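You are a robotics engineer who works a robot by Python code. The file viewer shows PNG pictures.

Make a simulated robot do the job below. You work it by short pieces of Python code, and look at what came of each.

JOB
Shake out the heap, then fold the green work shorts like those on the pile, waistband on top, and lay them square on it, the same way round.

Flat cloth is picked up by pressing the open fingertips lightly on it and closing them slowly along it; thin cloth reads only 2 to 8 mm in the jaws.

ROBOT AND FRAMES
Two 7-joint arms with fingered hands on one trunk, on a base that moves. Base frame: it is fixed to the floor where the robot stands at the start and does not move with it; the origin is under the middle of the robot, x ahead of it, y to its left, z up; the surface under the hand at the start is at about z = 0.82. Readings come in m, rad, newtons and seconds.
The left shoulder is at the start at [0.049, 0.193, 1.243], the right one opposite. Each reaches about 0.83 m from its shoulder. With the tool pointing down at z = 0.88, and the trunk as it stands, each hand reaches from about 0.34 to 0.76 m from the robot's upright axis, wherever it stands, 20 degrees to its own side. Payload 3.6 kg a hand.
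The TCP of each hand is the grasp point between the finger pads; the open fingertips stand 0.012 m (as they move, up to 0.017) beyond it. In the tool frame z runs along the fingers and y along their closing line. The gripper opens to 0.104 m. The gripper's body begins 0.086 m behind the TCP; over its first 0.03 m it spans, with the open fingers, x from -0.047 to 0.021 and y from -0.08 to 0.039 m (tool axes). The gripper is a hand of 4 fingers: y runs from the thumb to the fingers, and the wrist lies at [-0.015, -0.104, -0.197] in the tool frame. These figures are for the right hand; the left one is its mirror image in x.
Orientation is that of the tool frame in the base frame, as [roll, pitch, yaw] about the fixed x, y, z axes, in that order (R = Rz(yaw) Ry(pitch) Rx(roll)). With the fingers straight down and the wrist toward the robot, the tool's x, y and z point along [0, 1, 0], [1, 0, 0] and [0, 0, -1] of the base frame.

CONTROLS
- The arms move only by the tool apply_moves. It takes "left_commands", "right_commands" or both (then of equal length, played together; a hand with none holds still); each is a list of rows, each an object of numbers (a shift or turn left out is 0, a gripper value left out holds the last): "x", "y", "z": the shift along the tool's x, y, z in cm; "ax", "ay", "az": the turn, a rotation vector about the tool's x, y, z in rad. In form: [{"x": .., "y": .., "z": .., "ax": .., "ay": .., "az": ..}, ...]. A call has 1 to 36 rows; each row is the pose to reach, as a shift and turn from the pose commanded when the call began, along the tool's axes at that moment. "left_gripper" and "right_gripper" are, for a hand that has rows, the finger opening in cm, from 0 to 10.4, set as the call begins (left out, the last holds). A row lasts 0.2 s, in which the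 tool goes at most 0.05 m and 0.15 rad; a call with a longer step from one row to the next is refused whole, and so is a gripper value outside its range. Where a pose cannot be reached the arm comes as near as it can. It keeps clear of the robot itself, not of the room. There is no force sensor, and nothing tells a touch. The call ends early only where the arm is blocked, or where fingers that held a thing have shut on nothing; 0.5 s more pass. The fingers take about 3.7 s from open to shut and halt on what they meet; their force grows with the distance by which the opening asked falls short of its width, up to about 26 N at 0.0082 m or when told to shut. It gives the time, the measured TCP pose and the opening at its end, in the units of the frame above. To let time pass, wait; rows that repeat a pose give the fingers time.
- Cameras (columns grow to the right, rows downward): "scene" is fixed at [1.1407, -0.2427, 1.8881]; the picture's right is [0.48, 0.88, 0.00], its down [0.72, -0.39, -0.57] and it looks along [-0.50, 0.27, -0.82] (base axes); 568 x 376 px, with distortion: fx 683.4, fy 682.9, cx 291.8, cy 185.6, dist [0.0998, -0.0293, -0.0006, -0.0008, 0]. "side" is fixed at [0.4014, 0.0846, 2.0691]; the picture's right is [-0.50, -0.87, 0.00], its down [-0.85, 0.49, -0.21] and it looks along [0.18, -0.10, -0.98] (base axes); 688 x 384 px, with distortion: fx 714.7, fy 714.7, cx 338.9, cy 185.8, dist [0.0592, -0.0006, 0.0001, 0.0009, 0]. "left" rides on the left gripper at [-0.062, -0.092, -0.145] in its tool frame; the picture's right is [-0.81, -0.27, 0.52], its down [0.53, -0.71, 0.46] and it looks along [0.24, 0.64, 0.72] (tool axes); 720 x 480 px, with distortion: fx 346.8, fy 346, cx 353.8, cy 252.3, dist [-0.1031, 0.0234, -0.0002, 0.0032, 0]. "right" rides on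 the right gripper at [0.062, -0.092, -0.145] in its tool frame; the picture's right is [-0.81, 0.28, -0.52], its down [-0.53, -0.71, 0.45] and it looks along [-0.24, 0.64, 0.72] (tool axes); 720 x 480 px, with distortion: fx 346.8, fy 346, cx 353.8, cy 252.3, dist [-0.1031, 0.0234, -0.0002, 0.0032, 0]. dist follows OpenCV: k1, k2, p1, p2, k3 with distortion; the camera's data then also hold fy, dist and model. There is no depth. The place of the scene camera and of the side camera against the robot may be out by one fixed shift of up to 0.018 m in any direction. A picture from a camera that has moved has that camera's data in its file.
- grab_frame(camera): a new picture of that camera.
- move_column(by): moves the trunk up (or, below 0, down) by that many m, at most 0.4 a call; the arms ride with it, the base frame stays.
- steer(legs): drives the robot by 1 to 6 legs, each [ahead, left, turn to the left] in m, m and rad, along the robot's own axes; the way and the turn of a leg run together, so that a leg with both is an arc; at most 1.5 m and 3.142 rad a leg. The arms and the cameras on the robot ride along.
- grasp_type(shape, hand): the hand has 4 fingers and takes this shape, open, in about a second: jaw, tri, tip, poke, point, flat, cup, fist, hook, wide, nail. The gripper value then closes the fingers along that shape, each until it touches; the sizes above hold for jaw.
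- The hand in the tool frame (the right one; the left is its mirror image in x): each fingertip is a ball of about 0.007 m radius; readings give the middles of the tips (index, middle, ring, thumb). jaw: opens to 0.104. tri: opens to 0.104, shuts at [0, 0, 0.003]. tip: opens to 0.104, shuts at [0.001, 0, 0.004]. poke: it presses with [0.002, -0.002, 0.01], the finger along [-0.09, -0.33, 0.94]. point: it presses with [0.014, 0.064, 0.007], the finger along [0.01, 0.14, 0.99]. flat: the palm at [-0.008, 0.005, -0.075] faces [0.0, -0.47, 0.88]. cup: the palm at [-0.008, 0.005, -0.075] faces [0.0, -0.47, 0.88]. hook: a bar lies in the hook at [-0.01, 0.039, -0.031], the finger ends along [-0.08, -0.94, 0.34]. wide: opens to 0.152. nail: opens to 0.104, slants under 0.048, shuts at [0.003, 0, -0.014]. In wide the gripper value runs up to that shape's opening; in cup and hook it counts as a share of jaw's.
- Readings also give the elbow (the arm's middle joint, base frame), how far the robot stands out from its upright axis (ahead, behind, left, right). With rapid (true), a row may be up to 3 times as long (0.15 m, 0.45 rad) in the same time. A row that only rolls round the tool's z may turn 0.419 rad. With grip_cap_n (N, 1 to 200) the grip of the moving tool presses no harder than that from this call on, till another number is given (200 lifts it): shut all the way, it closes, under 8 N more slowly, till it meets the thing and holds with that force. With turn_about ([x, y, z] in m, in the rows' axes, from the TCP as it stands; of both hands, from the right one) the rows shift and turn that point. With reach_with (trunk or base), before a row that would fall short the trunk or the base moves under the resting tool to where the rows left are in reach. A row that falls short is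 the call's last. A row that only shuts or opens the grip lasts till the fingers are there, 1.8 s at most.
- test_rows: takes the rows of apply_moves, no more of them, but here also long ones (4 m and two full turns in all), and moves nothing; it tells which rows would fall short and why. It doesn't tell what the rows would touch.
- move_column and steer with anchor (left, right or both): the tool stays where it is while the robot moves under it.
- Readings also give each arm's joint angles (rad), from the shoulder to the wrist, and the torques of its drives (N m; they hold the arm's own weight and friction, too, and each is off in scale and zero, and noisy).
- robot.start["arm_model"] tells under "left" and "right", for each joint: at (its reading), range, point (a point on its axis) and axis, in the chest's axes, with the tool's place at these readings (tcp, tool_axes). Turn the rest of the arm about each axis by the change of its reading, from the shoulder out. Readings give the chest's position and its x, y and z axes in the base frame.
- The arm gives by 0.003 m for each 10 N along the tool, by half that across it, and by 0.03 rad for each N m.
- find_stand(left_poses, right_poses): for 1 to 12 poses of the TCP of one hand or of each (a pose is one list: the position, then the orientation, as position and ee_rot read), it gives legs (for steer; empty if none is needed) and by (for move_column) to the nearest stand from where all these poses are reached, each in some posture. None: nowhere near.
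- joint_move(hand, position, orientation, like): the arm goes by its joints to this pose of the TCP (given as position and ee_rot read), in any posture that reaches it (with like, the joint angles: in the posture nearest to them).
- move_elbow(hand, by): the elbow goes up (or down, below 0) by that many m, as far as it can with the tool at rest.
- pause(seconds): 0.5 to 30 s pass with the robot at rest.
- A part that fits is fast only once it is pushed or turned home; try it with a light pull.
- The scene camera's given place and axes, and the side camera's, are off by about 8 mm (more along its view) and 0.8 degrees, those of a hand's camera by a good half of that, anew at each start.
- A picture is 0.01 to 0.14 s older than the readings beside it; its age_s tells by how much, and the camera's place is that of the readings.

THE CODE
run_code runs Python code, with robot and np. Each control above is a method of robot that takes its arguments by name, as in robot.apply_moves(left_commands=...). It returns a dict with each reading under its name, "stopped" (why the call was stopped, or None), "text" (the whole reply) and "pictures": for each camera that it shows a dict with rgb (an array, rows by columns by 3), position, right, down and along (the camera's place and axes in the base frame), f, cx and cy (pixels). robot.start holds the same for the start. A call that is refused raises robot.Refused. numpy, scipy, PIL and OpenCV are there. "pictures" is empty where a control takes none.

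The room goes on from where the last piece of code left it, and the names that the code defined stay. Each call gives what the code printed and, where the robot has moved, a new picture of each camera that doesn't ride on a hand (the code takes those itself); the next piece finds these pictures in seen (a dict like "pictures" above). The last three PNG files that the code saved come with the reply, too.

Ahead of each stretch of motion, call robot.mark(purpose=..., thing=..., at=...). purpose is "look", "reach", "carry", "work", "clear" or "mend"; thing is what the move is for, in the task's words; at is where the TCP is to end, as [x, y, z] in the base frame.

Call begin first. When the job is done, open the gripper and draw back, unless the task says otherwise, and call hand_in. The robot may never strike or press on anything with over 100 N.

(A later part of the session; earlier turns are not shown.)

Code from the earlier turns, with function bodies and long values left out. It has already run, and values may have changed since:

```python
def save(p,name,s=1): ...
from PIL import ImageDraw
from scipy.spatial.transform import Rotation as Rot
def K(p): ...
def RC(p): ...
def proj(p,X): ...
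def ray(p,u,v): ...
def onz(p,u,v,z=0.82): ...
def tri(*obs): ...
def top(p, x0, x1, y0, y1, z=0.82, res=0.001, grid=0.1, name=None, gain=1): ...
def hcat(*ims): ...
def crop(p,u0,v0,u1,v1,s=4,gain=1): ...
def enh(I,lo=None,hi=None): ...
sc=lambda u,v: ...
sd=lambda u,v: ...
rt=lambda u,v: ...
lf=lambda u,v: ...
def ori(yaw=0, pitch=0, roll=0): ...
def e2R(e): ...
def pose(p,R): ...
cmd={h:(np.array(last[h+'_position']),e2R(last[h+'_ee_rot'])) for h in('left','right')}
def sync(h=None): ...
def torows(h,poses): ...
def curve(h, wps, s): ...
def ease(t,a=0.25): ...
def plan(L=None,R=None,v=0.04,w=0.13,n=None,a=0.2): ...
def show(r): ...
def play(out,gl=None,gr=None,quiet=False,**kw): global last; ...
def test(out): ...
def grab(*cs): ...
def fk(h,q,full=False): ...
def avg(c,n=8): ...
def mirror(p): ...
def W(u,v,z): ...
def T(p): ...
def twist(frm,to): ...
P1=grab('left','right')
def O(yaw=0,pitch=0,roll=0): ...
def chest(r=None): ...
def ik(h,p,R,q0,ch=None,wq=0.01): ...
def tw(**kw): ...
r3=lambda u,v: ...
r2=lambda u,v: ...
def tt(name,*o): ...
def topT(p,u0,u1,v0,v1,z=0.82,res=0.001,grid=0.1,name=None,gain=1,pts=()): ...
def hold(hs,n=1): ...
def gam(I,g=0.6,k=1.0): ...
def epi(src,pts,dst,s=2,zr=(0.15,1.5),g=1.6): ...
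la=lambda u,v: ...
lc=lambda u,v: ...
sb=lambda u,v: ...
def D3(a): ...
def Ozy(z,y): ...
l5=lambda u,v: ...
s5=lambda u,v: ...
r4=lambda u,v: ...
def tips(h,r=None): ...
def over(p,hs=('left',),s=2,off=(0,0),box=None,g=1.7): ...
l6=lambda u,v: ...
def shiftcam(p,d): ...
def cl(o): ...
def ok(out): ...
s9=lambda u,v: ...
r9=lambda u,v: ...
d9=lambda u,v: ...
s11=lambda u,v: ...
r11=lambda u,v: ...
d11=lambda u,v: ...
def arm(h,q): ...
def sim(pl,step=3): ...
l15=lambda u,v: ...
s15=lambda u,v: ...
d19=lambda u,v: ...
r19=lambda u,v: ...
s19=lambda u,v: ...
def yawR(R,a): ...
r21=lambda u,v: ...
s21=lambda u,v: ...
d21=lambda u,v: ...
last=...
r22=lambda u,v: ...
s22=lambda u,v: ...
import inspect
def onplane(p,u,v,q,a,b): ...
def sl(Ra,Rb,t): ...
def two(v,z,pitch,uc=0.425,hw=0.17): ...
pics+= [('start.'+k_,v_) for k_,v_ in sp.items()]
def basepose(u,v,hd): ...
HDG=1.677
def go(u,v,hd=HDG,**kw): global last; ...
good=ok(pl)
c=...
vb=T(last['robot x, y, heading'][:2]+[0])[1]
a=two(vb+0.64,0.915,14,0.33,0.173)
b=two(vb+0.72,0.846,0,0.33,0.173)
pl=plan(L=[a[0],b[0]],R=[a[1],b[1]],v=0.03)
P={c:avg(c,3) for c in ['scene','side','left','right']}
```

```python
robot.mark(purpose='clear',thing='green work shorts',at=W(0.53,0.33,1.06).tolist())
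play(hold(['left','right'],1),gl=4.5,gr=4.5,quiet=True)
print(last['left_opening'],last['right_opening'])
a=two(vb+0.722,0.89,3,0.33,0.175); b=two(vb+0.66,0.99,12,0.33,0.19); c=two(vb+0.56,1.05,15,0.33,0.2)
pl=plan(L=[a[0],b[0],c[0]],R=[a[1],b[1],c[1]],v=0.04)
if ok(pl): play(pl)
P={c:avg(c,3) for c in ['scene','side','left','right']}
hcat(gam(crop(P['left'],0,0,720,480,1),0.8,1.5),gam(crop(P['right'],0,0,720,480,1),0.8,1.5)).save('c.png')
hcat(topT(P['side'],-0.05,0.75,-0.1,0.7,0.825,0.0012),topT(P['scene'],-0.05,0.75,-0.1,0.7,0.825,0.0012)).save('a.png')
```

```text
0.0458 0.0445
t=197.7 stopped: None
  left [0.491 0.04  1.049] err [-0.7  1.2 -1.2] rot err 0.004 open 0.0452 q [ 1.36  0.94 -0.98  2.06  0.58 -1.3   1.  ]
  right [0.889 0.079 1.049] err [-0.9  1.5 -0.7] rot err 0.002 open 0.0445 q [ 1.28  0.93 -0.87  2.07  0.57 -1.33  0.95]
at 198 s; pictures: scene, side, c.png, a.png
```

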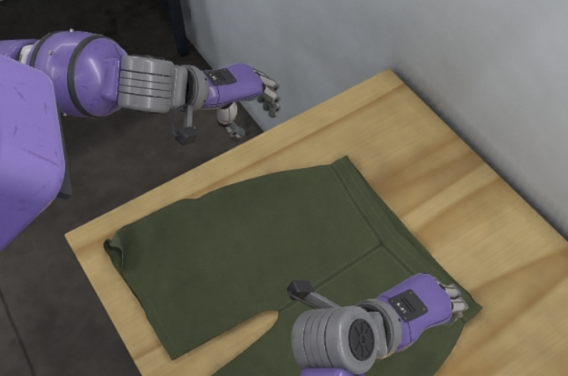

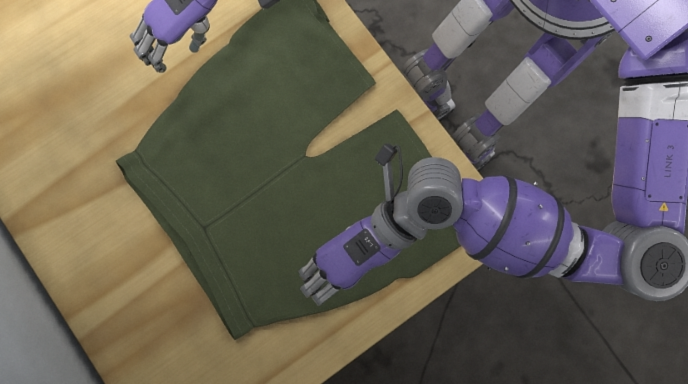

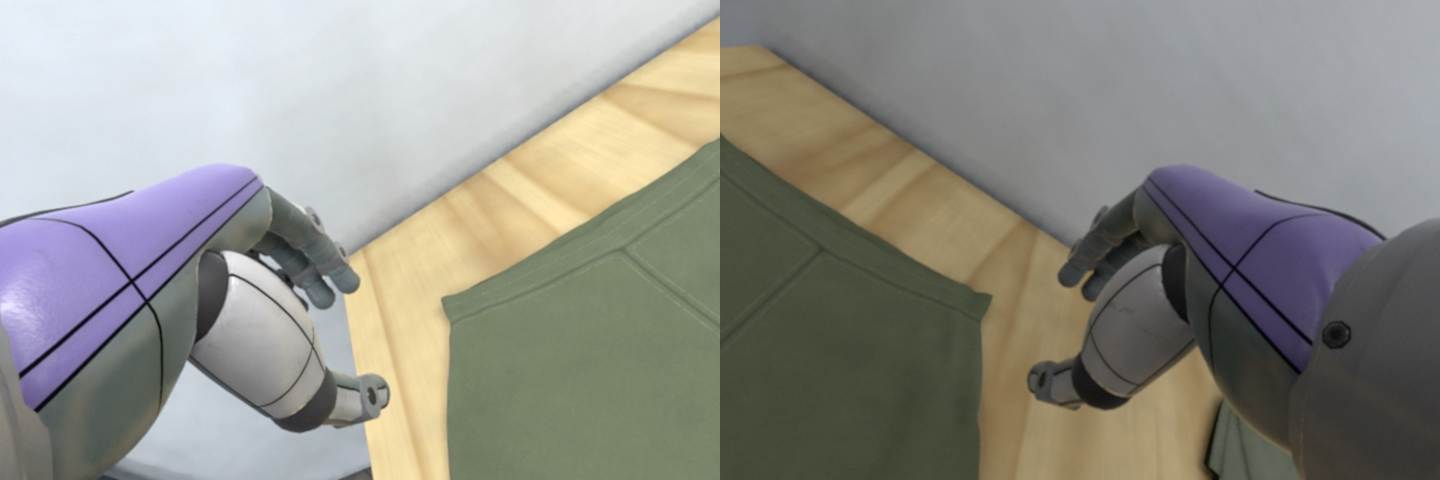

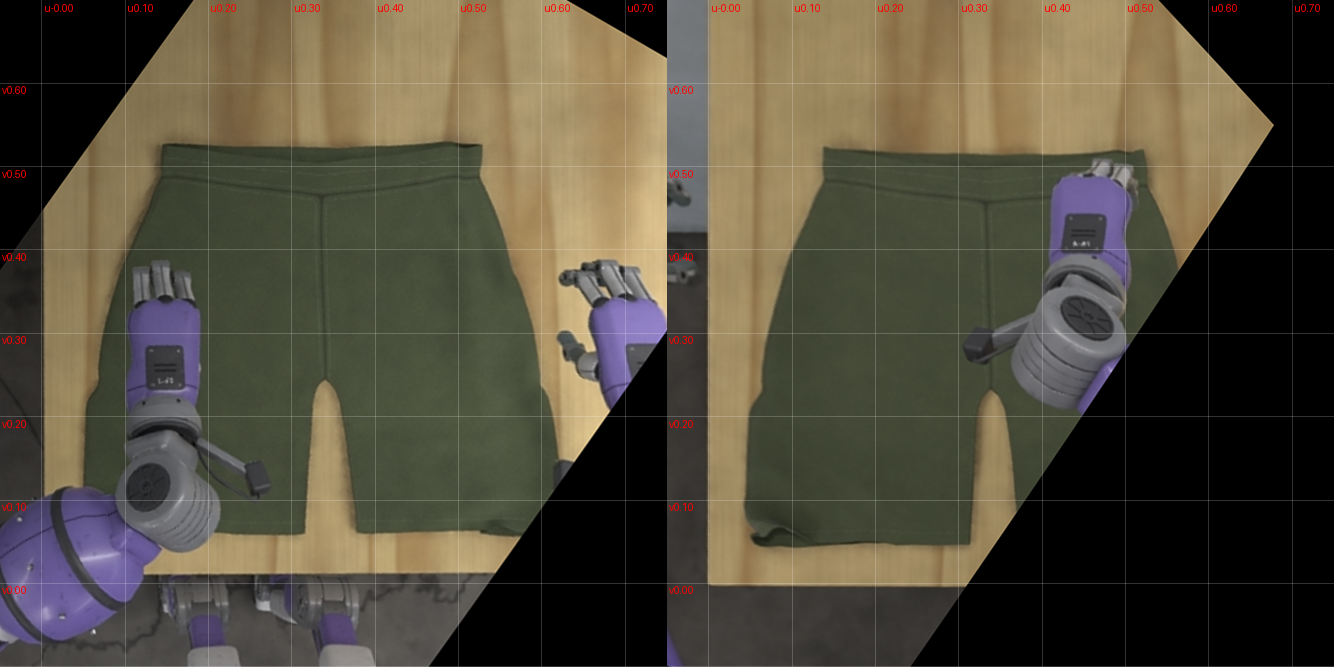

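```python
P={c:avg(c,10) for c in ['scene','side']}
hcat(gam(crop(P['scene'],85,180,215,310,6),0.6,1.8),gam(crop(P['side'],220,0,350,100,5),0.6,1.8)).save('a.png')
```

```text
at 198 s; pictures: a.png
```

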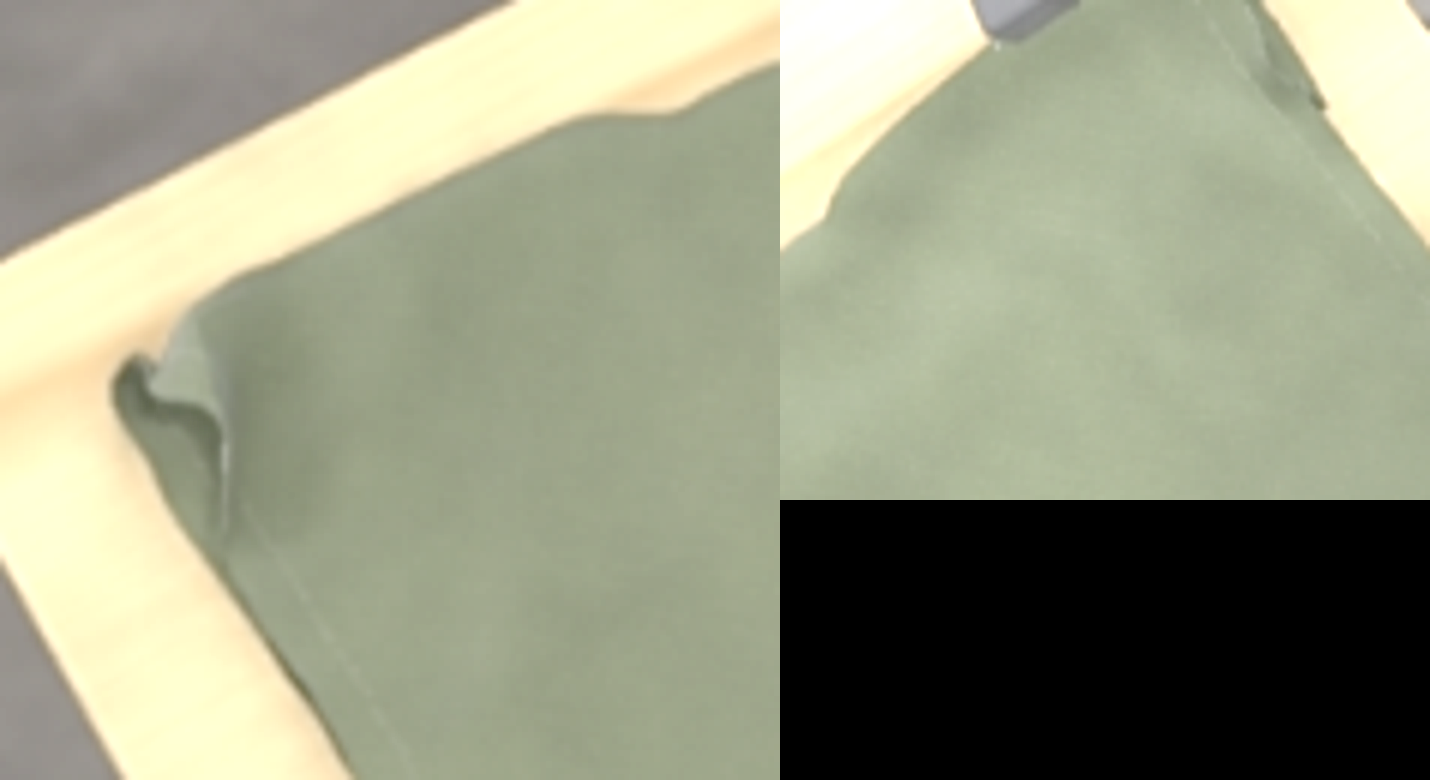

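```python
print(last['stands out'],T(last['left_elbow']),T(last['right_elbow']))
print('furniture leg',T(onz(P['scene'],183,55,0.0)))
for ahead in (0.76,0.79,0.82,0.85,0.88):
    for pit in (0,8):
        p_=W(0.33+0.17,vb+ahead,0.83)
        pl=plan(R=[(p_,O(0,pit,0))])
        r=robot.test_rows(right_commands=torows('right',pl['right']))
        t_=r['text'].split('\n')[0]; 
        fs=robot.find_stand(right_poses=[list(p_)+list(Rot.from_matrix(O(0,pit,0)).as_euler('xyz'))])
        print(ahead,pit,t_[t_.find('short by'):][:170],'|',fs.get('legs'),fs.get('by'))
```

```text
[0.61, 0.26, 0.5, 0.5] [-0.103 -0.003  1.149] [ 0.757 -0.003  1.134]
furniture leg [-1.074  0.708  0.   ]
0.76 0 short by 0.029 m and 0.017 rad; the last pose is in reach with the trunk moved by -0.1 m; with reach_with the robot looks for a place from which the rows are in reach) | [[0.075, 0.0, 0.0]] -0.2
0.76 8 short by 0.011 m and 0.0 rad; the last pose is in reach with the trunk moved by -0.15 m; with reach_with the robot looks for a place from which the rows are in reach) | [[0.075, 0.0, 0.0]] -0.2
0.79 0 short by 0.025 m and 0.017 rad; the last pose is in reach with the trunk moved by -0.15 m; with reach_with the robot looks for a place from which the rows are in reach) | [[0.15, 0.0, 0.0]] -0.1
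0.79 8 short by 0.009 m and 0.0 rad; the last pose is in reach with the trunk moved by -0.1 m; with reach_with the robot looks for a place from which the rows are in reach) | [[0.15, 0.0, 0.0]] -0.1
0.82 0 short by 0.018 m and 0.017 rad; the last pose is in reach with the trunk moved by -0.3 m; with reach_with the robot looks for a place from which the rows are in reach) | [[0.15, 0.0, 0.0]] -0.2
0.82 8 short by 0.004 m and 0.0 rad; the last pose is in reach with the trunk moved by -0.2 m; with reach_with the robot looks for a place from which the rows are in reach) | [[0.15, 0.0, 0.0]] -0.1
0.85 0 short by 0.012 m and 0.0 rad; no clear posture reaches the last pose from here; it does with the base 0.1 m ahead and 0.0 to the left and the trunk moved by -0.3; with re | [[0.225, -0.075, 0.0]] -0.1
0.85 8 short by 0.037 m and 0.017 rad; the last pose is in reach with the trunk moved by -0.3 m; with reach_with the robot looks for a place from which the rows are in reach) | [[0.15, 0.0, 0.0]] -0.2
0.88 0 short by 0.008 m and 0.0 rad; no clear posture reaches the last pose from here; it does with the base 0.2 m ahead and 0.0 to the left and the trunk moved by -0.15; with r | [[0.225, -0.075, 0.0]] -0.1
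0.88 8 short by 0.032 m and 0.017 rad; no clear posture reaches the last pose from here; it does with the base 0.1 m ahead and 0.0 to the left and the trunk moved by -0.3; with  | [[0.225, -0.075, 0.0]] -0.1
at 198 s; pictures: scene, side
```

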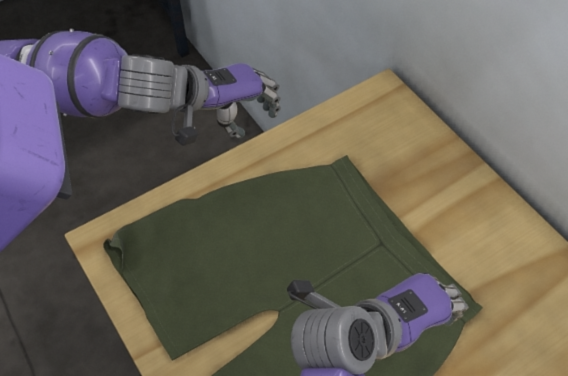

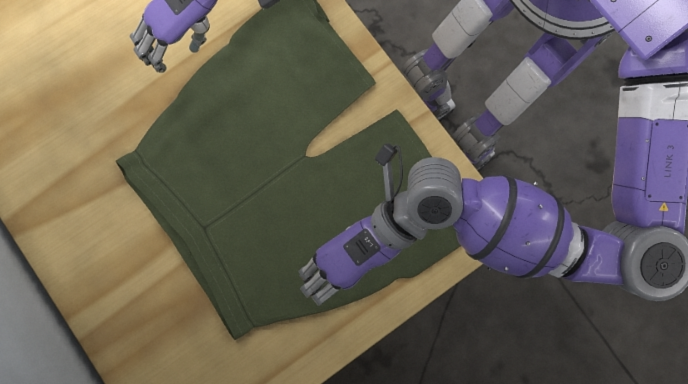

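```python
def los(p,X):
    a=T(p['position']); b=T(X)
    for t in np.linspace(0,1,200):
        x=a+(b-a)*t
        if 0<x[0]<1.33 and 0<x[1]<0.745 and 0.785<x[2]<0.82: return False
    return True
seenid=set()
for k_,v_ in pics:
    if id(v_) in seenid: continue
    seenid.add(id(v_))
    H_,W_=v_['rgb'].shape[:2]; out=[]
    for uu in (0.03,1.3):
      for z in (0.1,0.3,0.5,0.7):
        for vv in (0.1,0.3,0.5):
            X=W(uu,vv,z); uv=proj(v_,X)[0]
            if 0<uv[0]<W_ and 0<uv[1]<H_ and los(v_,X): out.append((uu,vv,z))
    if out: print(k_,T(v_['position']),out)
```

```text
pr [ 0.466 -0.091  1.087] [(1.3, 0.1, 0.1), (1.3, 0.1, 0.3)]
P1.left [-0.118  0.156  1.237] [(0.03, 0.1, 0.1), (0.03, 0.3, 0.1), (0.03, 0.5, 0.1), (0.03, 0.1, 0.3), (0.03, 0.3, 0.3), (0.03, 0.5, 0.3), (0.03, 0.1, 0.5), (0.03, 0.3, 0.5), (0.03, 0.5, 0.5)]
P1.right [ 0.072 -0.149  1.248] [(0.03, 0.1, 0.1), (0.03, 0.1, 0.3), (1.3, 0.1, 0.1), (1.3, 0.1, 0.3)]
Q22.right [ 0.461 -0.089  1.088] [(1.3, 0.1, 0.1), (1.3, 0.1, 0.3)]
at 198 s; pictures: none, as the robot has not moved
```

```python
ims=[]
for c in ('left','right'):
    I=gam(crop(P1[c],0,0,720,480,1),0.5,1.5); D=ImageDraw.Draw(I)
    for z in (0.0,0.3,0.5,0.78):
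        for vv in (0.03,0.37,0.71):
            x=W(0.03,vv,z); u,v=proj(P1[c],x)[0]; D.ellipse([u-2,v-2,u+2,v+2],outline='red')
    ims.append(I)
hcat(*ims).save('a.png')
gam(crop(P1['left'],200,240,720,480,3),0.45,2).save('b.png')
```

```text
at 198 s; pictures: a.png, b.png
```

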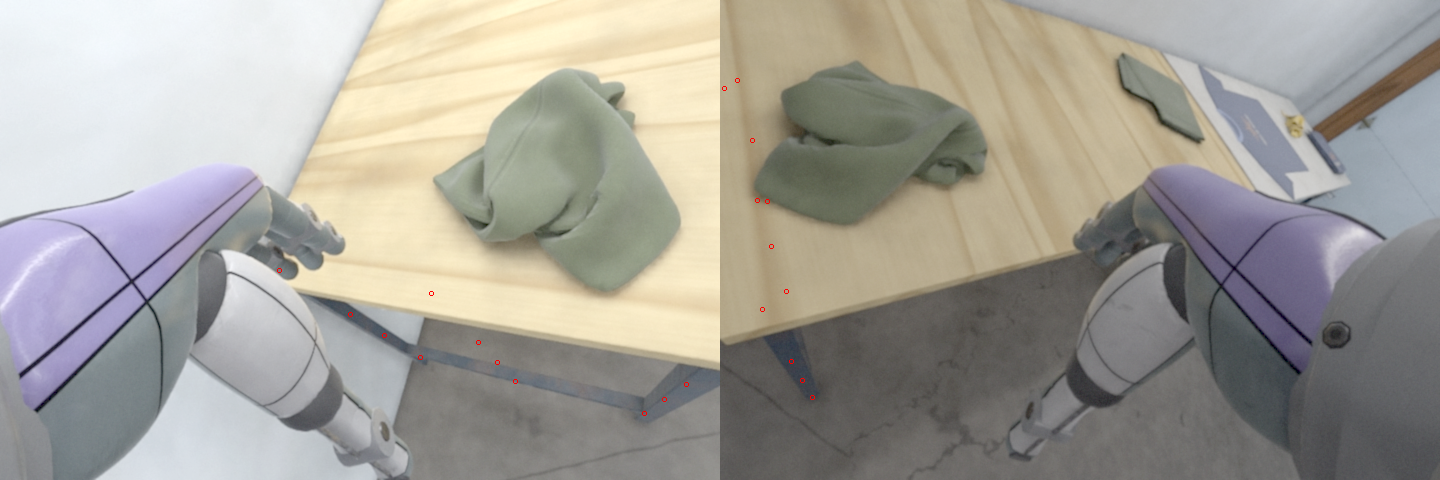

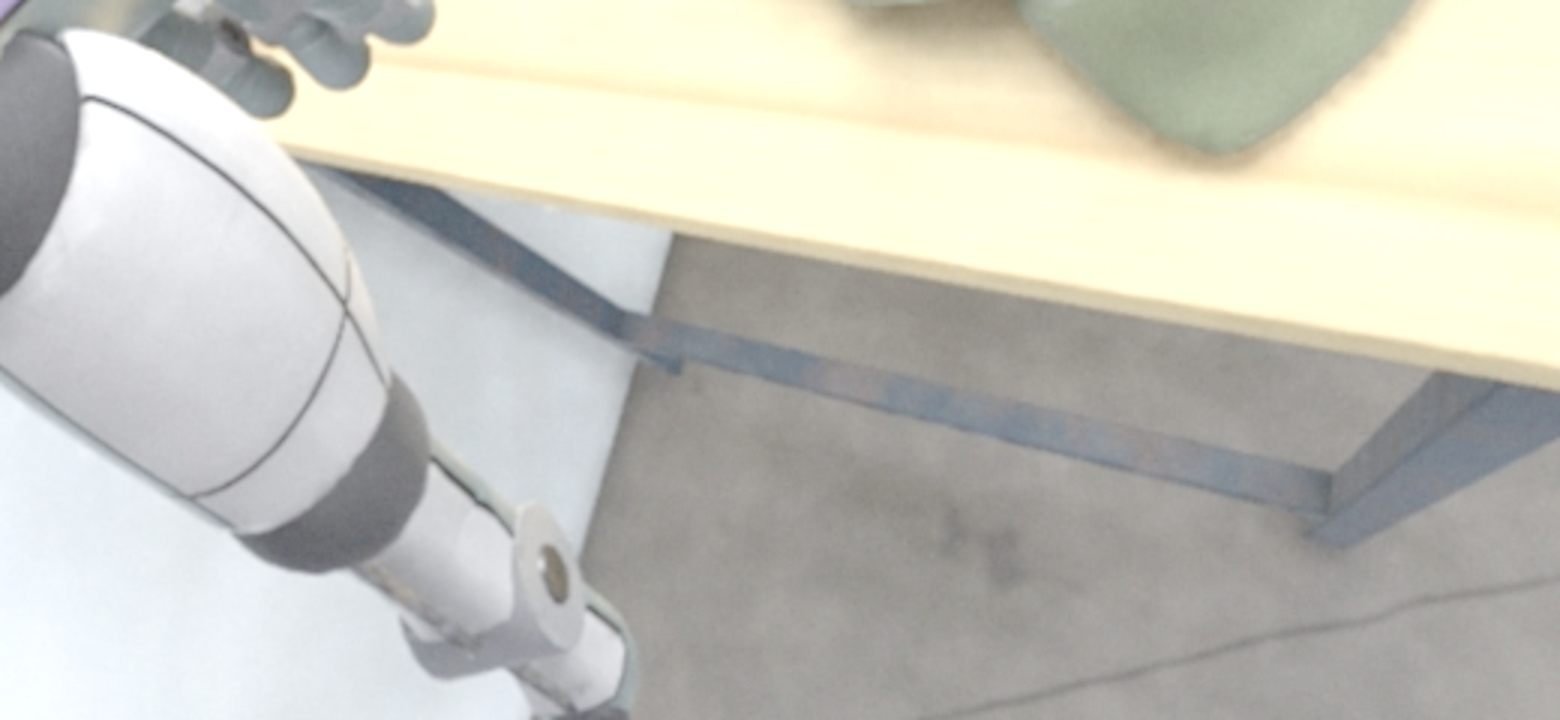

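```python
def Tb(b):  # base pose [x,y,h] -> 4x4
    M=np.eye(4); M[:3,:3]=Rot.from_euler('z',b[2]).as_matrix(); M[:2,3]=b[:2]; return M
def bp(u,v,az): return basepose(u,v,HDG+np.radians(az-90))
def virt(b,po):
    M=Tb(last['robot x, y, heading'])@np.linalg.inv(Tb(b)); return (M[:3,:3]@po[0]+M[:3,3],M[:3,:3]@po[1])
def vtest(b,Lw,Rw,show_q=True):
    pl=plan(L=[virt(b,x) for x in Lw] if Lw else None,R=[virt(b,x) for x in Rw] if Rw else None)
    N=len(next(iter(pl.values()))); idx=np.unique(np.linspace(0,N-1,min(N,36)).round().astype(int))
    r=robot.test_rows(**{h+'_commands':torows(h,[ps[i] for i in idx]) for h,ps in pl.items()})
    s=' || '.join(l[:210] for l in r['text'].split('\n') if 'fingertips' not in l)
    if show_q:
        for h in pl:
            q=np.array(last[h+'_joint angles'])
            for i in idx[::2].tolist()+[N-1]: q,e,e2=ik(h,*pl[h][i],q)
            s+='\n      %s q %s e %.3f'%(h,np.round(q,2),e+0.1*e2)
    return '(%d rows) '%len(idx)+s
def up(po,d): return (po[0]+np.array([0,0,d]),po[1])
for b in [(0.38,-0.22,65),(0.42,-0.22,75),(0.32,-0.23,55)]:
    for yl,yr in [(-65,90),(-80,75)]:
        Lp=(W(0.515,0.49,0.83),O(yl,0,0)); Rp=(W(0.615,0.09,0.83),O(yr,0,0))
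        print(b,yl,yr,vtest(bp(*b),[up(Lp,0.08),Lp],[up(Rp,0.08),Rp]))
```

```text
(0.38, -0.22, 65) -65 90 (22 rows) left hand would fall short: row 19, 20, 21, 22 (row 19: the arm is stretched; short by 0.028 m and 0.0 rad; the last pose is in reach with the trunk moved by -0.15 m; with reach_with the robot looks for a place
      left q [ 1.51  0.17 -0.89  0.19  1.47 -0.81 -1.02] e 0.018
      right q [ 1.14  0.71 -1.18  1.68  1.6  -1.22 -1.26] e 0.000
(0.38, -0.22, 65) -80 75 (20 rows) left hand would fall short: row 15, 16, 17, 18, 19, 20 (row 15: the arm is stretched; short by 0.012 m and 0.052 rad; the last pose is in reach with the trunk moved by -0.1 m; with reach_with the robot looks fo
      left q [ 1.52  0.19 -0.88  0.19  1.55 -0.94 -1.29] e 0.038
      right q [ 1.1   0.78 -1.18  1.79  1.5  -1.06 -0.99] e 0.000
(0.42, -0.22, 75) -65 90 (21 rows) left hand would fall short: row 16, 17, 18, 19, 20, 21 (row 16: the arm is stretched; short by 0.013 m and 0.052 rad; the last pose is in reach with the trunk moved by -0.1 m; with reach_with the robot looks fo
      left q [ 1.52  0.05 -0.92  0.19  1.46 -0.81 -1.06] e 0.036
      right q [ 1.06  0.88 -1.17  1.87  1.55 -1.07 -1.09] e 0.000
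(0.42, -0.22, 75) -80 75 (18 rows) left hand would fall short: row 12, 13, 14, 15, 16, 17, 18 (row 12: the arm is stretched; short by 0.005 m and 0.017 rad; the last pose is in reach with the trunk moved by -0.15 m; with reach_with the robot loo
      left q [ 1.53  0.07 -0.9   0.19  1.52 -0.94 -1.33] e 0.055
      right q [ 1.02  0.95 -1.19  1.97  1.41 -0.91 -0.78] e 0.000
(0.32, -0.23, 55) -65 90 (24 rows) left hand would fall short: row 21, 22, 23, 24 (row 21: the arm is stretched; short by 0.028 m and 0.0 rad; the last pose is in reach with the trunk moved by -0.15 m; with reach_with the robot looks for a place
      left q [ 1.5   0.27 -0.87  0.19  1.47 -0.78 -0.94] e 0.018
      right q [ 1.25  0.49 -1.18  1.35  1.64 -1.39 -1.5 ] e 0.000
(0.32, -0.23, 55) -80 75 (22 rows) left hand would fall short: row 17, 18, 19, 20, 21, 22 (row 17: the arm is stretched; short by 0.017 m and 0.052 rad; the last pose is in reach with the trunk moved by -0.1 m; with reach_with the robot looks fo
      left q [ 1.51  0.29 -0.87  0.19  1.57 -0.9  -1.23] e 0.036
      right q [ 1.2   0.57 -1.16  1.48  1.59 -1.23 -1.25] e 0.000
at 198 s; pictures: scene, side
```

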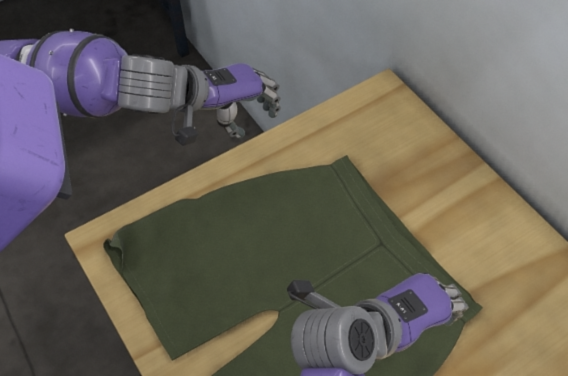

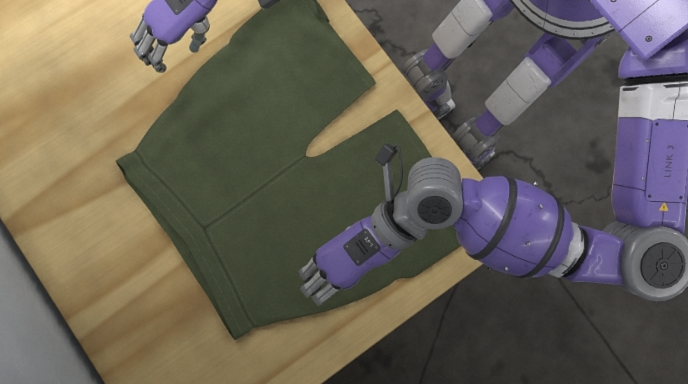

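```python
robot.mark(purpose='reach',thing='right edge of the green work shorts (waistband corner and hem corner)',at=W(0.515,0.49,0.83).tolist())
last=robot.move_column(by=-0.14); sync()
print(last['text'])
print(T(cmd['left'][0]),T(cmd['right'][0]),T(last['chest position']))
```

```text
clock: 199.9
left_position: [0.4921, 0.041, 0.9105]
left_ee_rot: [2.878, 0.0, -3.044]
left_opening: 0.0452
left_shape: jaw
left_fingertips: [[-0.0056, 0.0302, 0.0036], [0.0111, 0.0294, 0.0039], [0.0275, 0.0297, 0.0003], [-0.0003, -0.0303, 0.0034]]
left_joint angles: [1.206, 0.75, -0.489, 2.189, 0.473, -1.529, 0.738]
left_joint torques: [10.08, 4.53, 6.32, 1.51, -0.65, 0.38, 0.19]
left_elbow: [0.326, -0.295, 0.923]
right_position: [0.8893, 0.079, 0.9106]
right_ee_rot: [2.882, -0.002, -3.043]
right_opening: 0.0445
right_shape: jaw
right_fingertips: [[0.0058, 0.0288, 0.0034], [-0.012, 0.0299, 0.0035], [-0.0276, 0.0303, 0.0003], [-0.0006, -0.0306, 0.0036]]
right_joint angles: [1.164, 0.737, -0.428, 2.201, 0.468, -1.548, 0.705]
right_joint torques: [10.7, 4.71, 4.89, 3.03, -0.67, 0.75, 0.09]
right_elbow: [1.111, -0.218, 0.915]
trunk travel left (down, up): [-0.33, 0.206]
robot x, y, heading: [0.7413, -0.4967, 1.68]
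stands out: [0.62, 0.28, 0.47, 0.47]
chest position: [0.7376, -0.4311, 1.1095]
chest axes: [[-0.0877, 0.8368, -0.5404], [-0.9946, -0.1042, 0.0], [-0.0563, 0.5375, 0.8414]]
[0.13  0.329 0.91 ] [0.529 0.329 0.911] [ 0.329 -0.164  1.109]
at 200 s; pictures: scene, side
```

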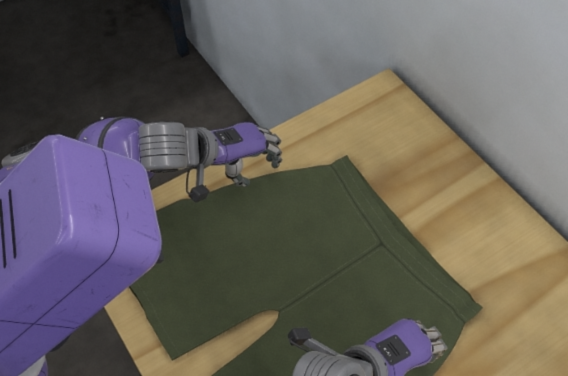

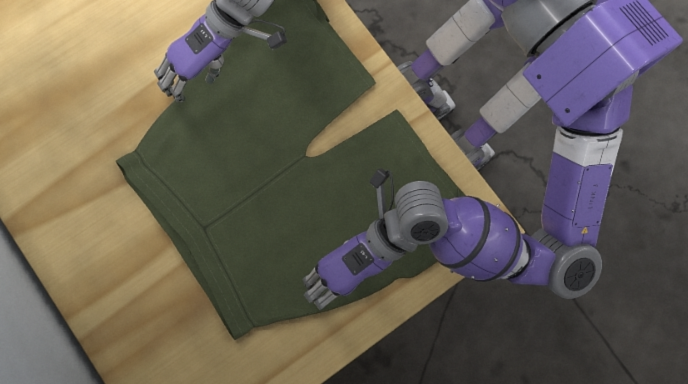

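```python
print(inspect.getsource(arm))
def vtest(b,Lw,Rw,show_q=True):
    pl=plan(L=[virt(b,x) for x in Lw] if Lw else None,R=[virt(b,x) for x in Rw] if Rw else None)
    N=len(next(iter(pl.values()))); idx=np.unique(np.linspace(0,N-1,min(N,36)).round().astype(int))
    r=robot.test_rows(**{h+'_commands':torows(h,[ps[i] for i in idx]) for h,ps in pl.items()})
    s=' || '.join(l[:210] for l in r['text'].split('\n') if 'fingertips' not in l)
    Mi=Tb(b)@np.linalg.inv(Tb(last['robot x, y, heading']))
    if show_q:
        for h in pl:
            q=np.array(last[h+'_joint angles'])
            for i in idx[::2].tolist()+[N-1]: q,e,e2=ik(h,*pl[h][i],q)
            pts_=np.array(arm(h,q)); 
            s+='\n      %s q %s e %.3f elbow %s wrist %s'%(h,np.round(q,2),e+0.1*e2,T(Mi[:3,:3]@pts_[3]+Mi[:3,3]),T(Mi[:3,:3]@pts_[5]+Mi[:3,3]))
    return '(%d rows) '%len(idx)+s
for b in [(0.33,-0.233,90),(0.38,-0.23,70),(0.30,-0.24,60)]:
    for yl,yr in [(-80,90)]:
        Lp=(W(0.515,0.49,0.83),O(yl,0,0)); Rp=(W(0.615,0.09,0.83),O(yr,0,0))
        print(b,yl,yr,vtest(bp(*b),[up(Lp,0.08),Lp],[up(Rp,0.08),Rp]))
```

```text
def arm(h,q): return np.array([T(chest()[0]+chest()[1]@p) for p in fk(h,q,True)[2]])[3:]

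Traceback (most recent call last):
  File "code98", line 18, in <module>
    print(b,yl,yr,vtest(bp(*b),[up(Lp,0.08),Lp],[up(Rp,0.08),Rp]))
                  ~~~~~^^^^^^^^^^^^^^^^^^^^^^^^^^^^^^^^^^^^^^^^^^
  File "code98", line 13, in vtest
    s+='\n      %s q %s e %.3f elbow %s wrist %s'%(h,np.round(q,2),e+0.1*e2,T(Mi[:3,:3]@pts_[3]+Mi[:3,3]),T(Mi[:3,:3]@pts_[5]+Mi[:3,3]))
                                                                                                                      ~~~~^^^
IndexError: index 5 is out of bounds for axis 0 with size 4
at 200 s; pictures: scene, side
```

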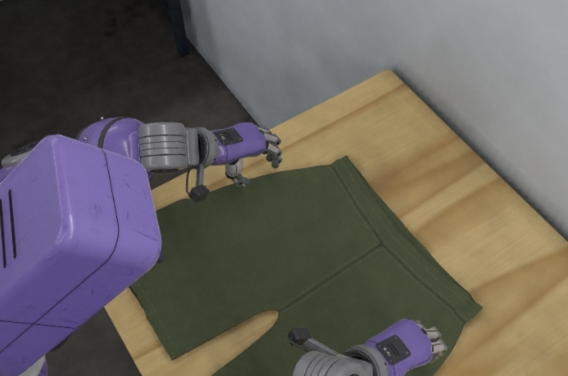

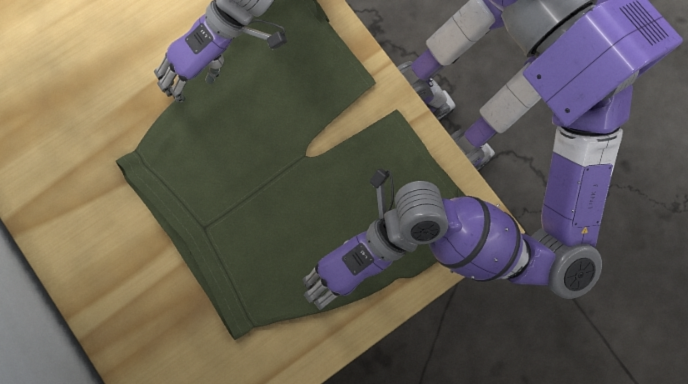

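```python
def jpts(h,q):
    cp,cR=chest(); return np.array([cp+cR@p for p in fk(h,q,True)[2]])
def vtest(b,Lw,Rw,show_q=True):
    pl=plan(L=[virt(b,x) for x in Lw] if Lw else None,R=[virt(b,x) for x in Rw] if Rw else None)
    N=len(next(iter(pl.values()))); idx=np.unique(np.linspace(0,N-1,min(N,36)).round().astype(int))
    r=robot.test_rows(**{h+'_commands':torows(h,[ps[i] for i in idx]) for h,ps in pl.items()})
    s=' || '.join(l[:230] for l in r['text'].split('\n') if 'fingertips' not in l)
    Mi=Tb(b)@np.linalg.inv(Tb(last['robot x, y, heading']))
    if show_q:
        for h in pl:
            q=np.array(last[h+'_joint angles'])
            for i in idx[::2].tolist()+[N-1]: q,e,e2=ik(h,*pl[h][i],q)
            pts_=jpts(h,q)
            s+='\n      %s q %s e %.3f elbow %s wrist %s'%(h,np.round(q,2),e+0.1*e2,T(Mi[:3,:3]@pts_[3]+Mi[:3,3]),T(Mi[:3,:3]@pts_[5]+Mi[:3,3]))
    return '(%d rows) '%len(idx)+s
print([T(x) for x in jpts('left',last['left_joint angles'])])
for b in [(0.33,-0.233,90),(0.38,-0.23,70),(0.30,-0.24,60)]:
    for yl,yr in [(-80,90)]:
        Lp=(W(0.515,0.49,0.83),O(yl,0,0)); Rp=(W(0.615,0.09,0.83),O(yr,0,0))
        print(b,yl,yr,vtest(bp(*b),[up(Lp,0.08),Lp],[up(Rp,0.08),Rp]))
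```

```text
[array([ 0.205, -0.149,  1.099]), array([ 0.137, -0.149,  1.099]), array([ 0.072, -0.109,  1.044]), array([-0.067,  0.011,  0.923]), array([-0.016,  0.081,  0.965]), array([0.115, 0.177, 1.074]), array([0.115, 0.22 , 1.04 ])]
(0.33, -0.233, 90) -80 90 (20 rows) left hand would fall short: row 12, 13, 14, 15, 16, 17, 18, 19, 20 (row 12: the arm is stretched; short by 0.014 m and 0.07 rad; no clear posture reaches the last pose from here; it does with the base 0.2 m ahead and 0.0 to the le
      left q [ 1.94 -0.35 -0.7   0.19  1.16 -1.03 -1.07] e 0.078 elbow [0.263 0.134 1.062] wrist [0.377 0.398 1.028]
      right q [ 0.37  0.94  0.36  2.19  1.71 -1.72 -1.06] e 0.000 elbow [ 0.783 -0.157  0.92 ] wrist [0.72  0.105 1.027]
(0.38, -0.23, 70) -80 90 (22 rows) left hand would fall short: row 20, 21, 22 (row 20: the arm is stretched; short by 0.01 m and 0.0 rad; the last pose is in reach with the trunk moved by -0.05 m; with reach_with the robot looks for a place from which the rows are 
      left q [ 1.95  0.09 -0.6   0.19  1.18 -1.22 -1.15] e 0.003 elbow [0.322 0.208 1.062] wrist [0.408 0.483 1.027]
      right q [ 1.18  0.74 -0.6   2.08  1.6  -1.64 -0.89] e 0.000 elbow [ 0.833 -0.137  0.915] wrist [0.72  0.105 1.027]
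(0.3, -0.24, 60) -80 90 (23 rows) left hand would fall short: row 20, 21, 22, 23 (row 20: the arm is stretched; short by 0.019 m and 0.017 rad; the last pose is in reach with the trunk moved by -0.05 m; with reach_with the robot looks for a place from which the ro
      left q [ 1.94  0.17 -0.58  0.19  1.16 -1.17 -1.07] e 0.008 elbow [0.296 0.213 1.062] wrist [0.406 0.478 1.028]
      right q [ 1.36  0.59 -0.68  1.74  1.61 -1.78 -1.16] e 0.000 elbow [ 0.752 -0.164  0.926] wrist [0.72  0.105 1.027]
at 200 s; pictures: scene, side
```

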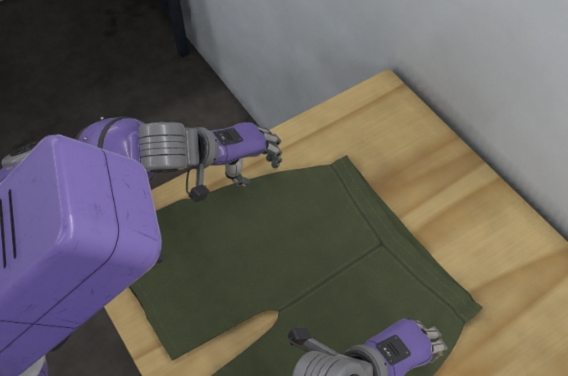

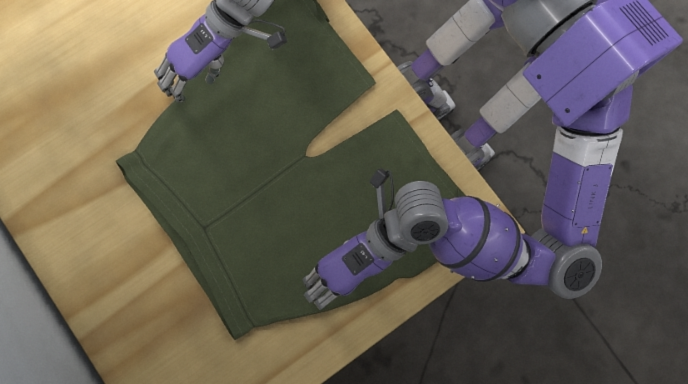

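```python
S=avg('side',4)
I=gam(crop(S,380,0,688,220,4),0.6,1.5); D=ImageDraw.Draw(I)
for z,col in ((0.0,'yellow'),(0.42,'red'),(0.78,'cyan')):
    for vv in (0.0,-0.1,-0.2):
        uv=proj(S,[W(uu,vv,z) for uu in (0.0,0.2,0.4,0.6)]); D.line([((a-380)*4,b*4) for a,b in uv],fill=col); D.text(((uv[0][0]-380)*4,uv[0][1]*4),'v%.1f z%.2f'%(vv,z),fill=col)
I.save('a.png')
for b in [(0.40,-0.19,72)]:
    Lp=(W(0.515,0.485,0.83),O(-85,0,0)); Rp=(W(0.615,0.09,0.83),O(90,0,0))
    print(b,vtest(bp(*b),[up(Lp,0.08),Lp],[up(Rp,0.08),Rp]))
for b in [(0.02,-0.34,72),(-0.05,-0.33,60),(0.0,-0.26,72),(0.0,-0.20,72)]:
    Lp=(W(0.16,0.485,0.845),Ozy((0.35,0.6,-0.72),(0.9,0,0.4))); Rp=(W(0.06,0.09,0.84),O(90,0,0))
    print(b,vtest(bp(*b),[up(Lp,0.08),Lp],[up(Rp,0.08),Rp]))
```

```text
(0.4, -0.19, 72) (21 rows) every row is in reach
      left q [ 1.71  0.26 -0.66  0.82  1.22 -1.37 -0.91] e 0.000 elbow [0.271 0.239 0.991] wrist [0.41  0.491 1.027]
      right q [ 1.05  0.84 -0.54  2.28  1.6  -1.58 -0.8 ] e 0.000 elbow [ 0.862 -0.122  0.916] wrist [0.72  0.105 1.027]
(0.02, -0.34, 72) (21 rows) left hand would fall short: row 18, 19, 20, 21 (row 18: the arm is stretched; short by 0.016 m and 0.0 rad; the last pose is in reach with the trunk moved by -0.05 m; with reach_with the robot looks for a place from which the rows
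      left q [ 1.81  0.12 -0.36  0.19  1.65 -0.77 -2.08] e 0.012 elbow [-0.069  0.093  1.023] wrist [-0.008  0.367  0.953]
      right q [ 1.45  0.18 -0.9   1.72  1.31 -1.57 -0.65] e 0.000 elbow [ 0.339 -0.091  0.915] wrist [0.165 0.105 1.037]
(-0.05, -0.33, 60) (23 rows) every row is in reach
      left q [ 1.6   0.36 -0.45  0.63  1.56 -0.67 -1.71] e 0.000 elbow [-0.125  0.117  0.97 ] wrist [-0.007  0.38   0.951]
      right q [ 1.51  0.09 -0.94  1.58  1.39 -1.62 -0.84] e 0.000 elbow [ 0.295 -0.129  0.928] wrist [0.165 0.105 1.037]
(0.0, -0.26, 72) (21 rows) every row is in reach
      left q [ 1.5   0.39 -0.74  1.07  1.47 -0.57 -1.34] e 0.000 elbow [-0.174  0.144  0.938] wrist [-0.007  0.38   0.951]
      right q [ 1.34  0.34 -0.89  2.08  1.31 -1.59 -0.49] e 0.000 elbow [ 0.359 -0.055  0.894] wrist [0.165 0.105 1.037]
(0.0, -0.2, 72) (21 rows) right hand would fall short: row 6, 7, 8, 9, 10, 11, 12, 13, 14 (row 6: joint 4 at its end (1 is at the shoulder); short by 0.007 m and 0.017 rad; another posture of the arm reaches the last pose; with reach_with the robot looks f
      left q [ 1.47  0.58 -0.97  1.43  1.2  -0.42 -0.83] e 0.000 elbow [-0.23   0.196  0.941] wrist [-0.007  0.38   0.951]
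      right q [ 1.09  0.27 -0.73  2.31  1.19 -1.81 -0.44] e 0.000 elbow [ 0.325 -0.039  0.843] wrist [0.165 0.105 1.037]
at 200 s; pictures: scene, side, a.png
```

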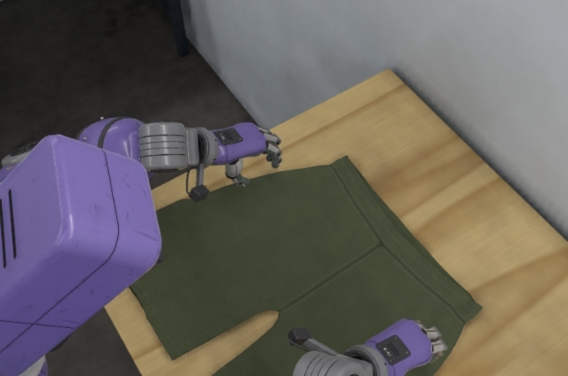

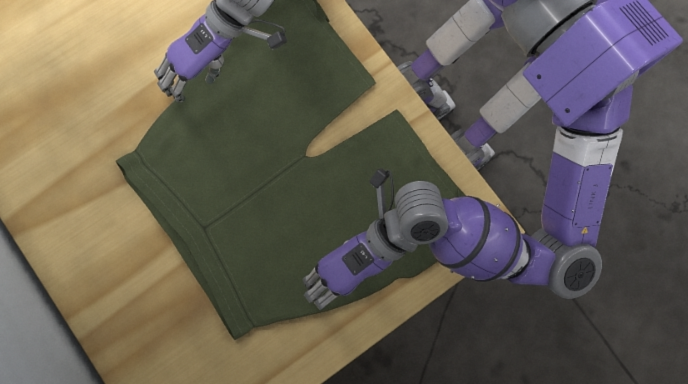

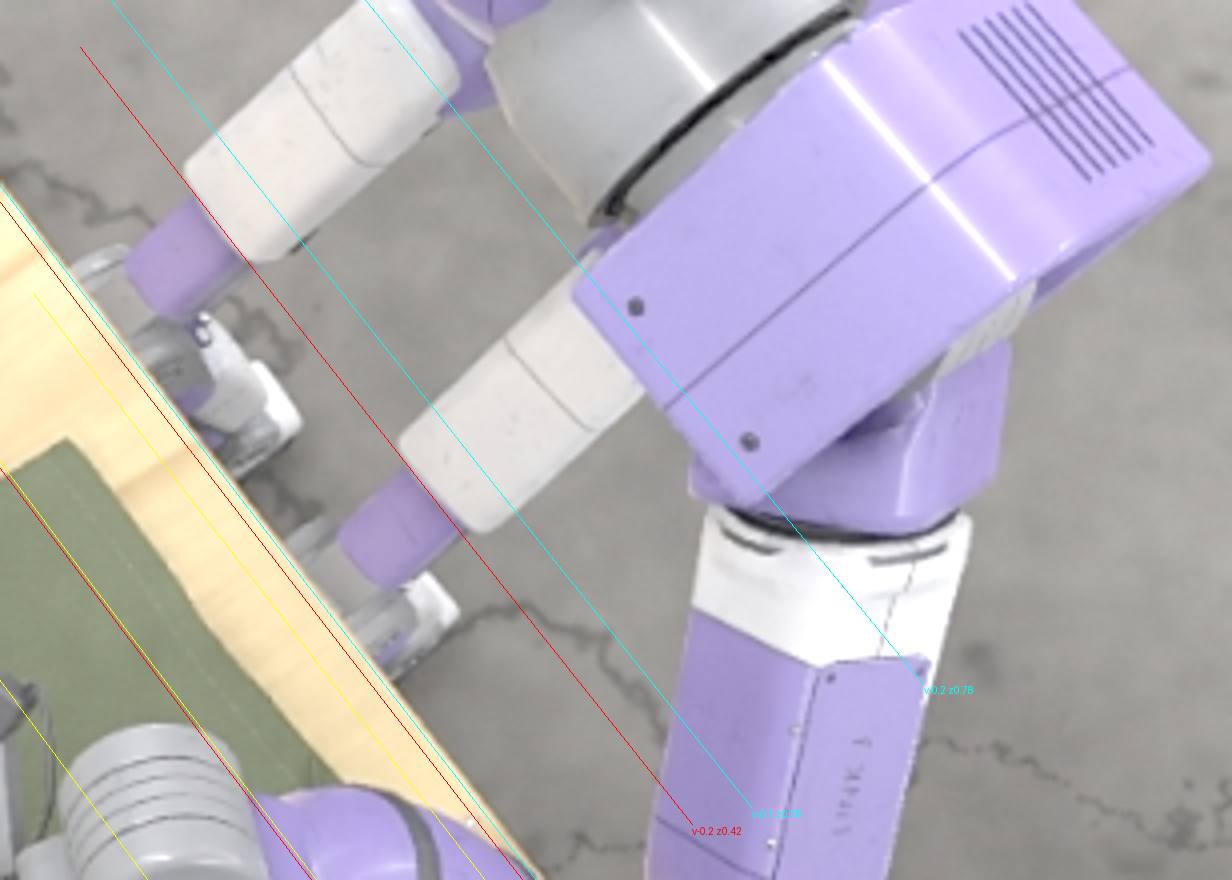

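```python
def ride(b0,b1,po):
    M=Tb(b1)@np.linalg.inv(Tb(b0)); return (M[:3,:3]@po[0]+M[:3,3],M[:3,:3]@po[1])
def tilt(R,deg):  # tip the fingers toward +v about the table's u axis
    return Rot.from_rotvec(np.radians(deg)*D3((1,0,0))).as_matrix()@R
for S0,S1 in [((0.42,-0.24,62),(0.0,-0.27,50)),((0.40,-0.235,66),(-0.01,-0.27,54))]:
    b0=bp(*S0); b1=bp(*S1)
    L0=(W(0.518,0.478,0.8325),O(-88,-4,0)); R0=(W(0.618,0.088,0.8325),O(92,5,0))
    L1=(W(0.47,0.497,0.895),tilt(O(-85,10,0),10)); R1=(W(0.51,0.11,0.945),O(96,5,0))
    L2=ride(b0,b1,L1); R2=ride(b0,b1,R1)
    L3=(W(0.16,0.478,0.845),tilt(O(-90,28,0),10)); R3=(W(0.075,0.088,0.845),O(84,0,0))
    print(S0,S1,'after ride',T(L2[0]),T(R2[0]))
    print(' grasp',vtest(b0,[up(L0,0.08),L0],[up(R0,0.08),R0]))
    print(' lift',vtest(b0,[up(L0,0.08),L1],[up(R0,0.08),R1]))
    print(' lay',vtest(b1,[L2,L3],[R2,R3]))
```

```text
Traceback (most recent call last):
  File "code101", line 8, in <module>
    L1=(W(0.47,0.497,0.895),tilt(O(-85,10,0),10)); R1=(W(0.51,0.11,0.945),O(96,5,0))
                                 ~^^^^^^^^^^
  File "code12", line 4, in O
    def O(yaw=0,pitch=0,roll=0): return ori(HD+yaw,pitch,roll)
                                        ~~~^^^^^^^^^^^^^^^^^^^
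  File "code5", line 7, in ori
    return Rot.from_euler('z',yaw,degrees=True).as_matrix()@Rot.from_euler('x',roll,degrees=True).as_matrix()@Rot.from_euler('y',-pitch,degrees=True).as_matrix()@R0
           ~~~~~~~~~~~~~~~~~~~~~~~~~~~~~~~~~~~~~~~~~~~~~~~~~~~~~~~~~~~~~~~~~~~~~~~~~~~~~~~~~~~~~~~~~~~~~~~~~~~~~~~~~~~~~~~~~~~~~~~~~~~~~~~~~~~~~~~~~~~~~~~~~~~~~~^~~
ValueError: setting an array element with a sequence. The requested array has an inhomogeneous shape after 2 dimensions. The detected shape was (2, 3) + inhomogeneous part.
at 200 s; pictures: none, as the robot has not moved
```

```python
R0=np.array([[0,1,0],[1,0,0],[0,0,-1]],float).T
print(np.round(Rot.from_matrix(O(0,15,0).T@cmd['left'][1]).magnitude(),4))
import dis
used=set()
for k_,f_ in list(globals().items()):
    if inspect.isfunction(f_): used|={n_ for n_ in f_.__code__.co_names if n_ in globals() and not callable(globals()[n_]) and not inspect.ismodule(globals()[n_])}
print('reserved',used)
for St0,St1 in [((0.42,-0.24,62),(0.0,-0.27,50)),((0.40,-0.235,66),(-0.01,-0.27,54))]:
    b0=bp(*St0); b1=bp(*St1)
    La=(W(0.518,0.478,0.8325),O(-88,-4,0)); Ra=(W(0.618,0.088,0.8325),O(92,5,0))
    Lb=(W(0.47,0.497,0.895),tilt(O(-85,10,0),10)); Rb=(W(0.51,0.11,0.945),O(96,5,0))
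    Lc=ride(b0,b1,Lb); Rc=ride(b0,b1,Rb)
    Ld=(W(0.16,0.478,0.845),tilt(O(-90,28,0),10)); Rd=(W(0.075,0.088,0.845),O(84,0,0))
    print(St0,St1,'after ride',T(Lc[0]),T(Rc[0]))
    print(' grasp',vtest(b0,[up(La,0.08),La],[up(Ra,0.08),Ra]))
    print(' lift',vtest(b0,[up(La,0.08),Lb],[up(Ra,0.08),Rb]))
    print(' lay',vtest(b1,[Lc,Ld],[Rc,Rd]))
```

```text
0.0024
reserved {'cmd', 'S0', 'AM', 'P2', 'V', 'Q19', 'Q11', 'Q22', 'HD', 'Q6', 'Q9', 'HDG', 'dL', 'x', 'R0', 'robot', 'Q4', 'last', 'Q21', 'U', 'Q', 'C0', 'dR', 'P3', 'Q15', 'Q5', 'full', 'P'}
(0.42, -0.24, 62) (0.0, -0.27, 50) after ride [0.202 0.44  0.895] [0.161 0.054 0.945]
 grasp (23 rows) every row is in reach
      left q [ 1.77  0.43 -0.6   0.63  1.22 -1.44 -1.08] e 0.000 elbow [0.319 0.222 1.017] wrist [0.427 0.49  1.037]
      right q [ 1.31  0.5  -0.76  1.94  1.59 -1.65 -0.92] e 0.000 elbow [ 0.843 -0.136  0.902] wrist [0.739 0.107 1.02 ]
 lift (24 rows) every row is in reach
      left q [ 1.58  0.66 -0.39  1.03  1.37 -1.37 -1.08] e 0.000 elbow [0.236 0.209 0.987] wrist [0.332 0.469 1.069]
      right q [ 1.6   0.16 -0.83  1.9   1.64 -1.7  -0.58] e 0.000 elbow [ 0.787 -0.027  0.954] wrist [0.629 0.138 1.132]
 lay (26 rows) every row is in reach
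      left q [ 1.43  0.69 -0.22  0.8   1.67 -1.23 -1.46] e 0.000 elbow [-0.111  0.195  0.961] wrist [-0.025  0.471  0.971]
      right q [ 1.49 -0.02 -1.1   1.76  1.34 -1.55 -0.61] e 0.000 elbow [ 0.343 -0.115  0.921] wrist [0.181 0.092 1.042]
(0.4, -0.235, 66) (-0.01, -0.27, 54) after ride [0.211 0.431 0.895] [0.169 0.045 0.945]
 grasp (23 rows) every row is in reach
      left q [ 1.89  0.24 -0.63  0.37  1.19 -1.38 -1.17] e 0.000 elbow [0.33  0.217 1.046] wrist [0.427 0.49  1.037]
      right q [ 1.24  0.62 -0.66  1.99  1.63 -1.65 -0.95] e 0.000 elbow [ 0.838 -0.139  0.905] wrist [0.739 0.107 1.02 ]
 lift (24 rows) every row is in reach
      left q [ 1.65  0.52 -0.44  0.97  1.32 -1.35 -1.08] e 0.000 elbow [0.23  0.21  0.992] wrist [0.332 0.469 1.069]
      right q [ 1.56  0.29 -0.76  1.98  1.68 -1.71 -0.56] e 0.000 elbow [ 0.785 -0.024  0.949] wrist [0.629 0.138 1.132]
 lay (25 rows) every row is in reach
      left q [ 1.55  0.57 -0.28  0.68  1.62 -1.22 -1.5 ] e 0.000 elbow [-0.109  0.194  0.972] wrist [-0.025  0.471  0.971]
      right q [ 1.47  0.08 -1.05  1.83  1.34 -1.56 -0.59] e 0.000 elbow [ 0.344 -0.11   0.915] wrist [0.181 0.092 1.042]
at 200 s; pictures: scene, side
```

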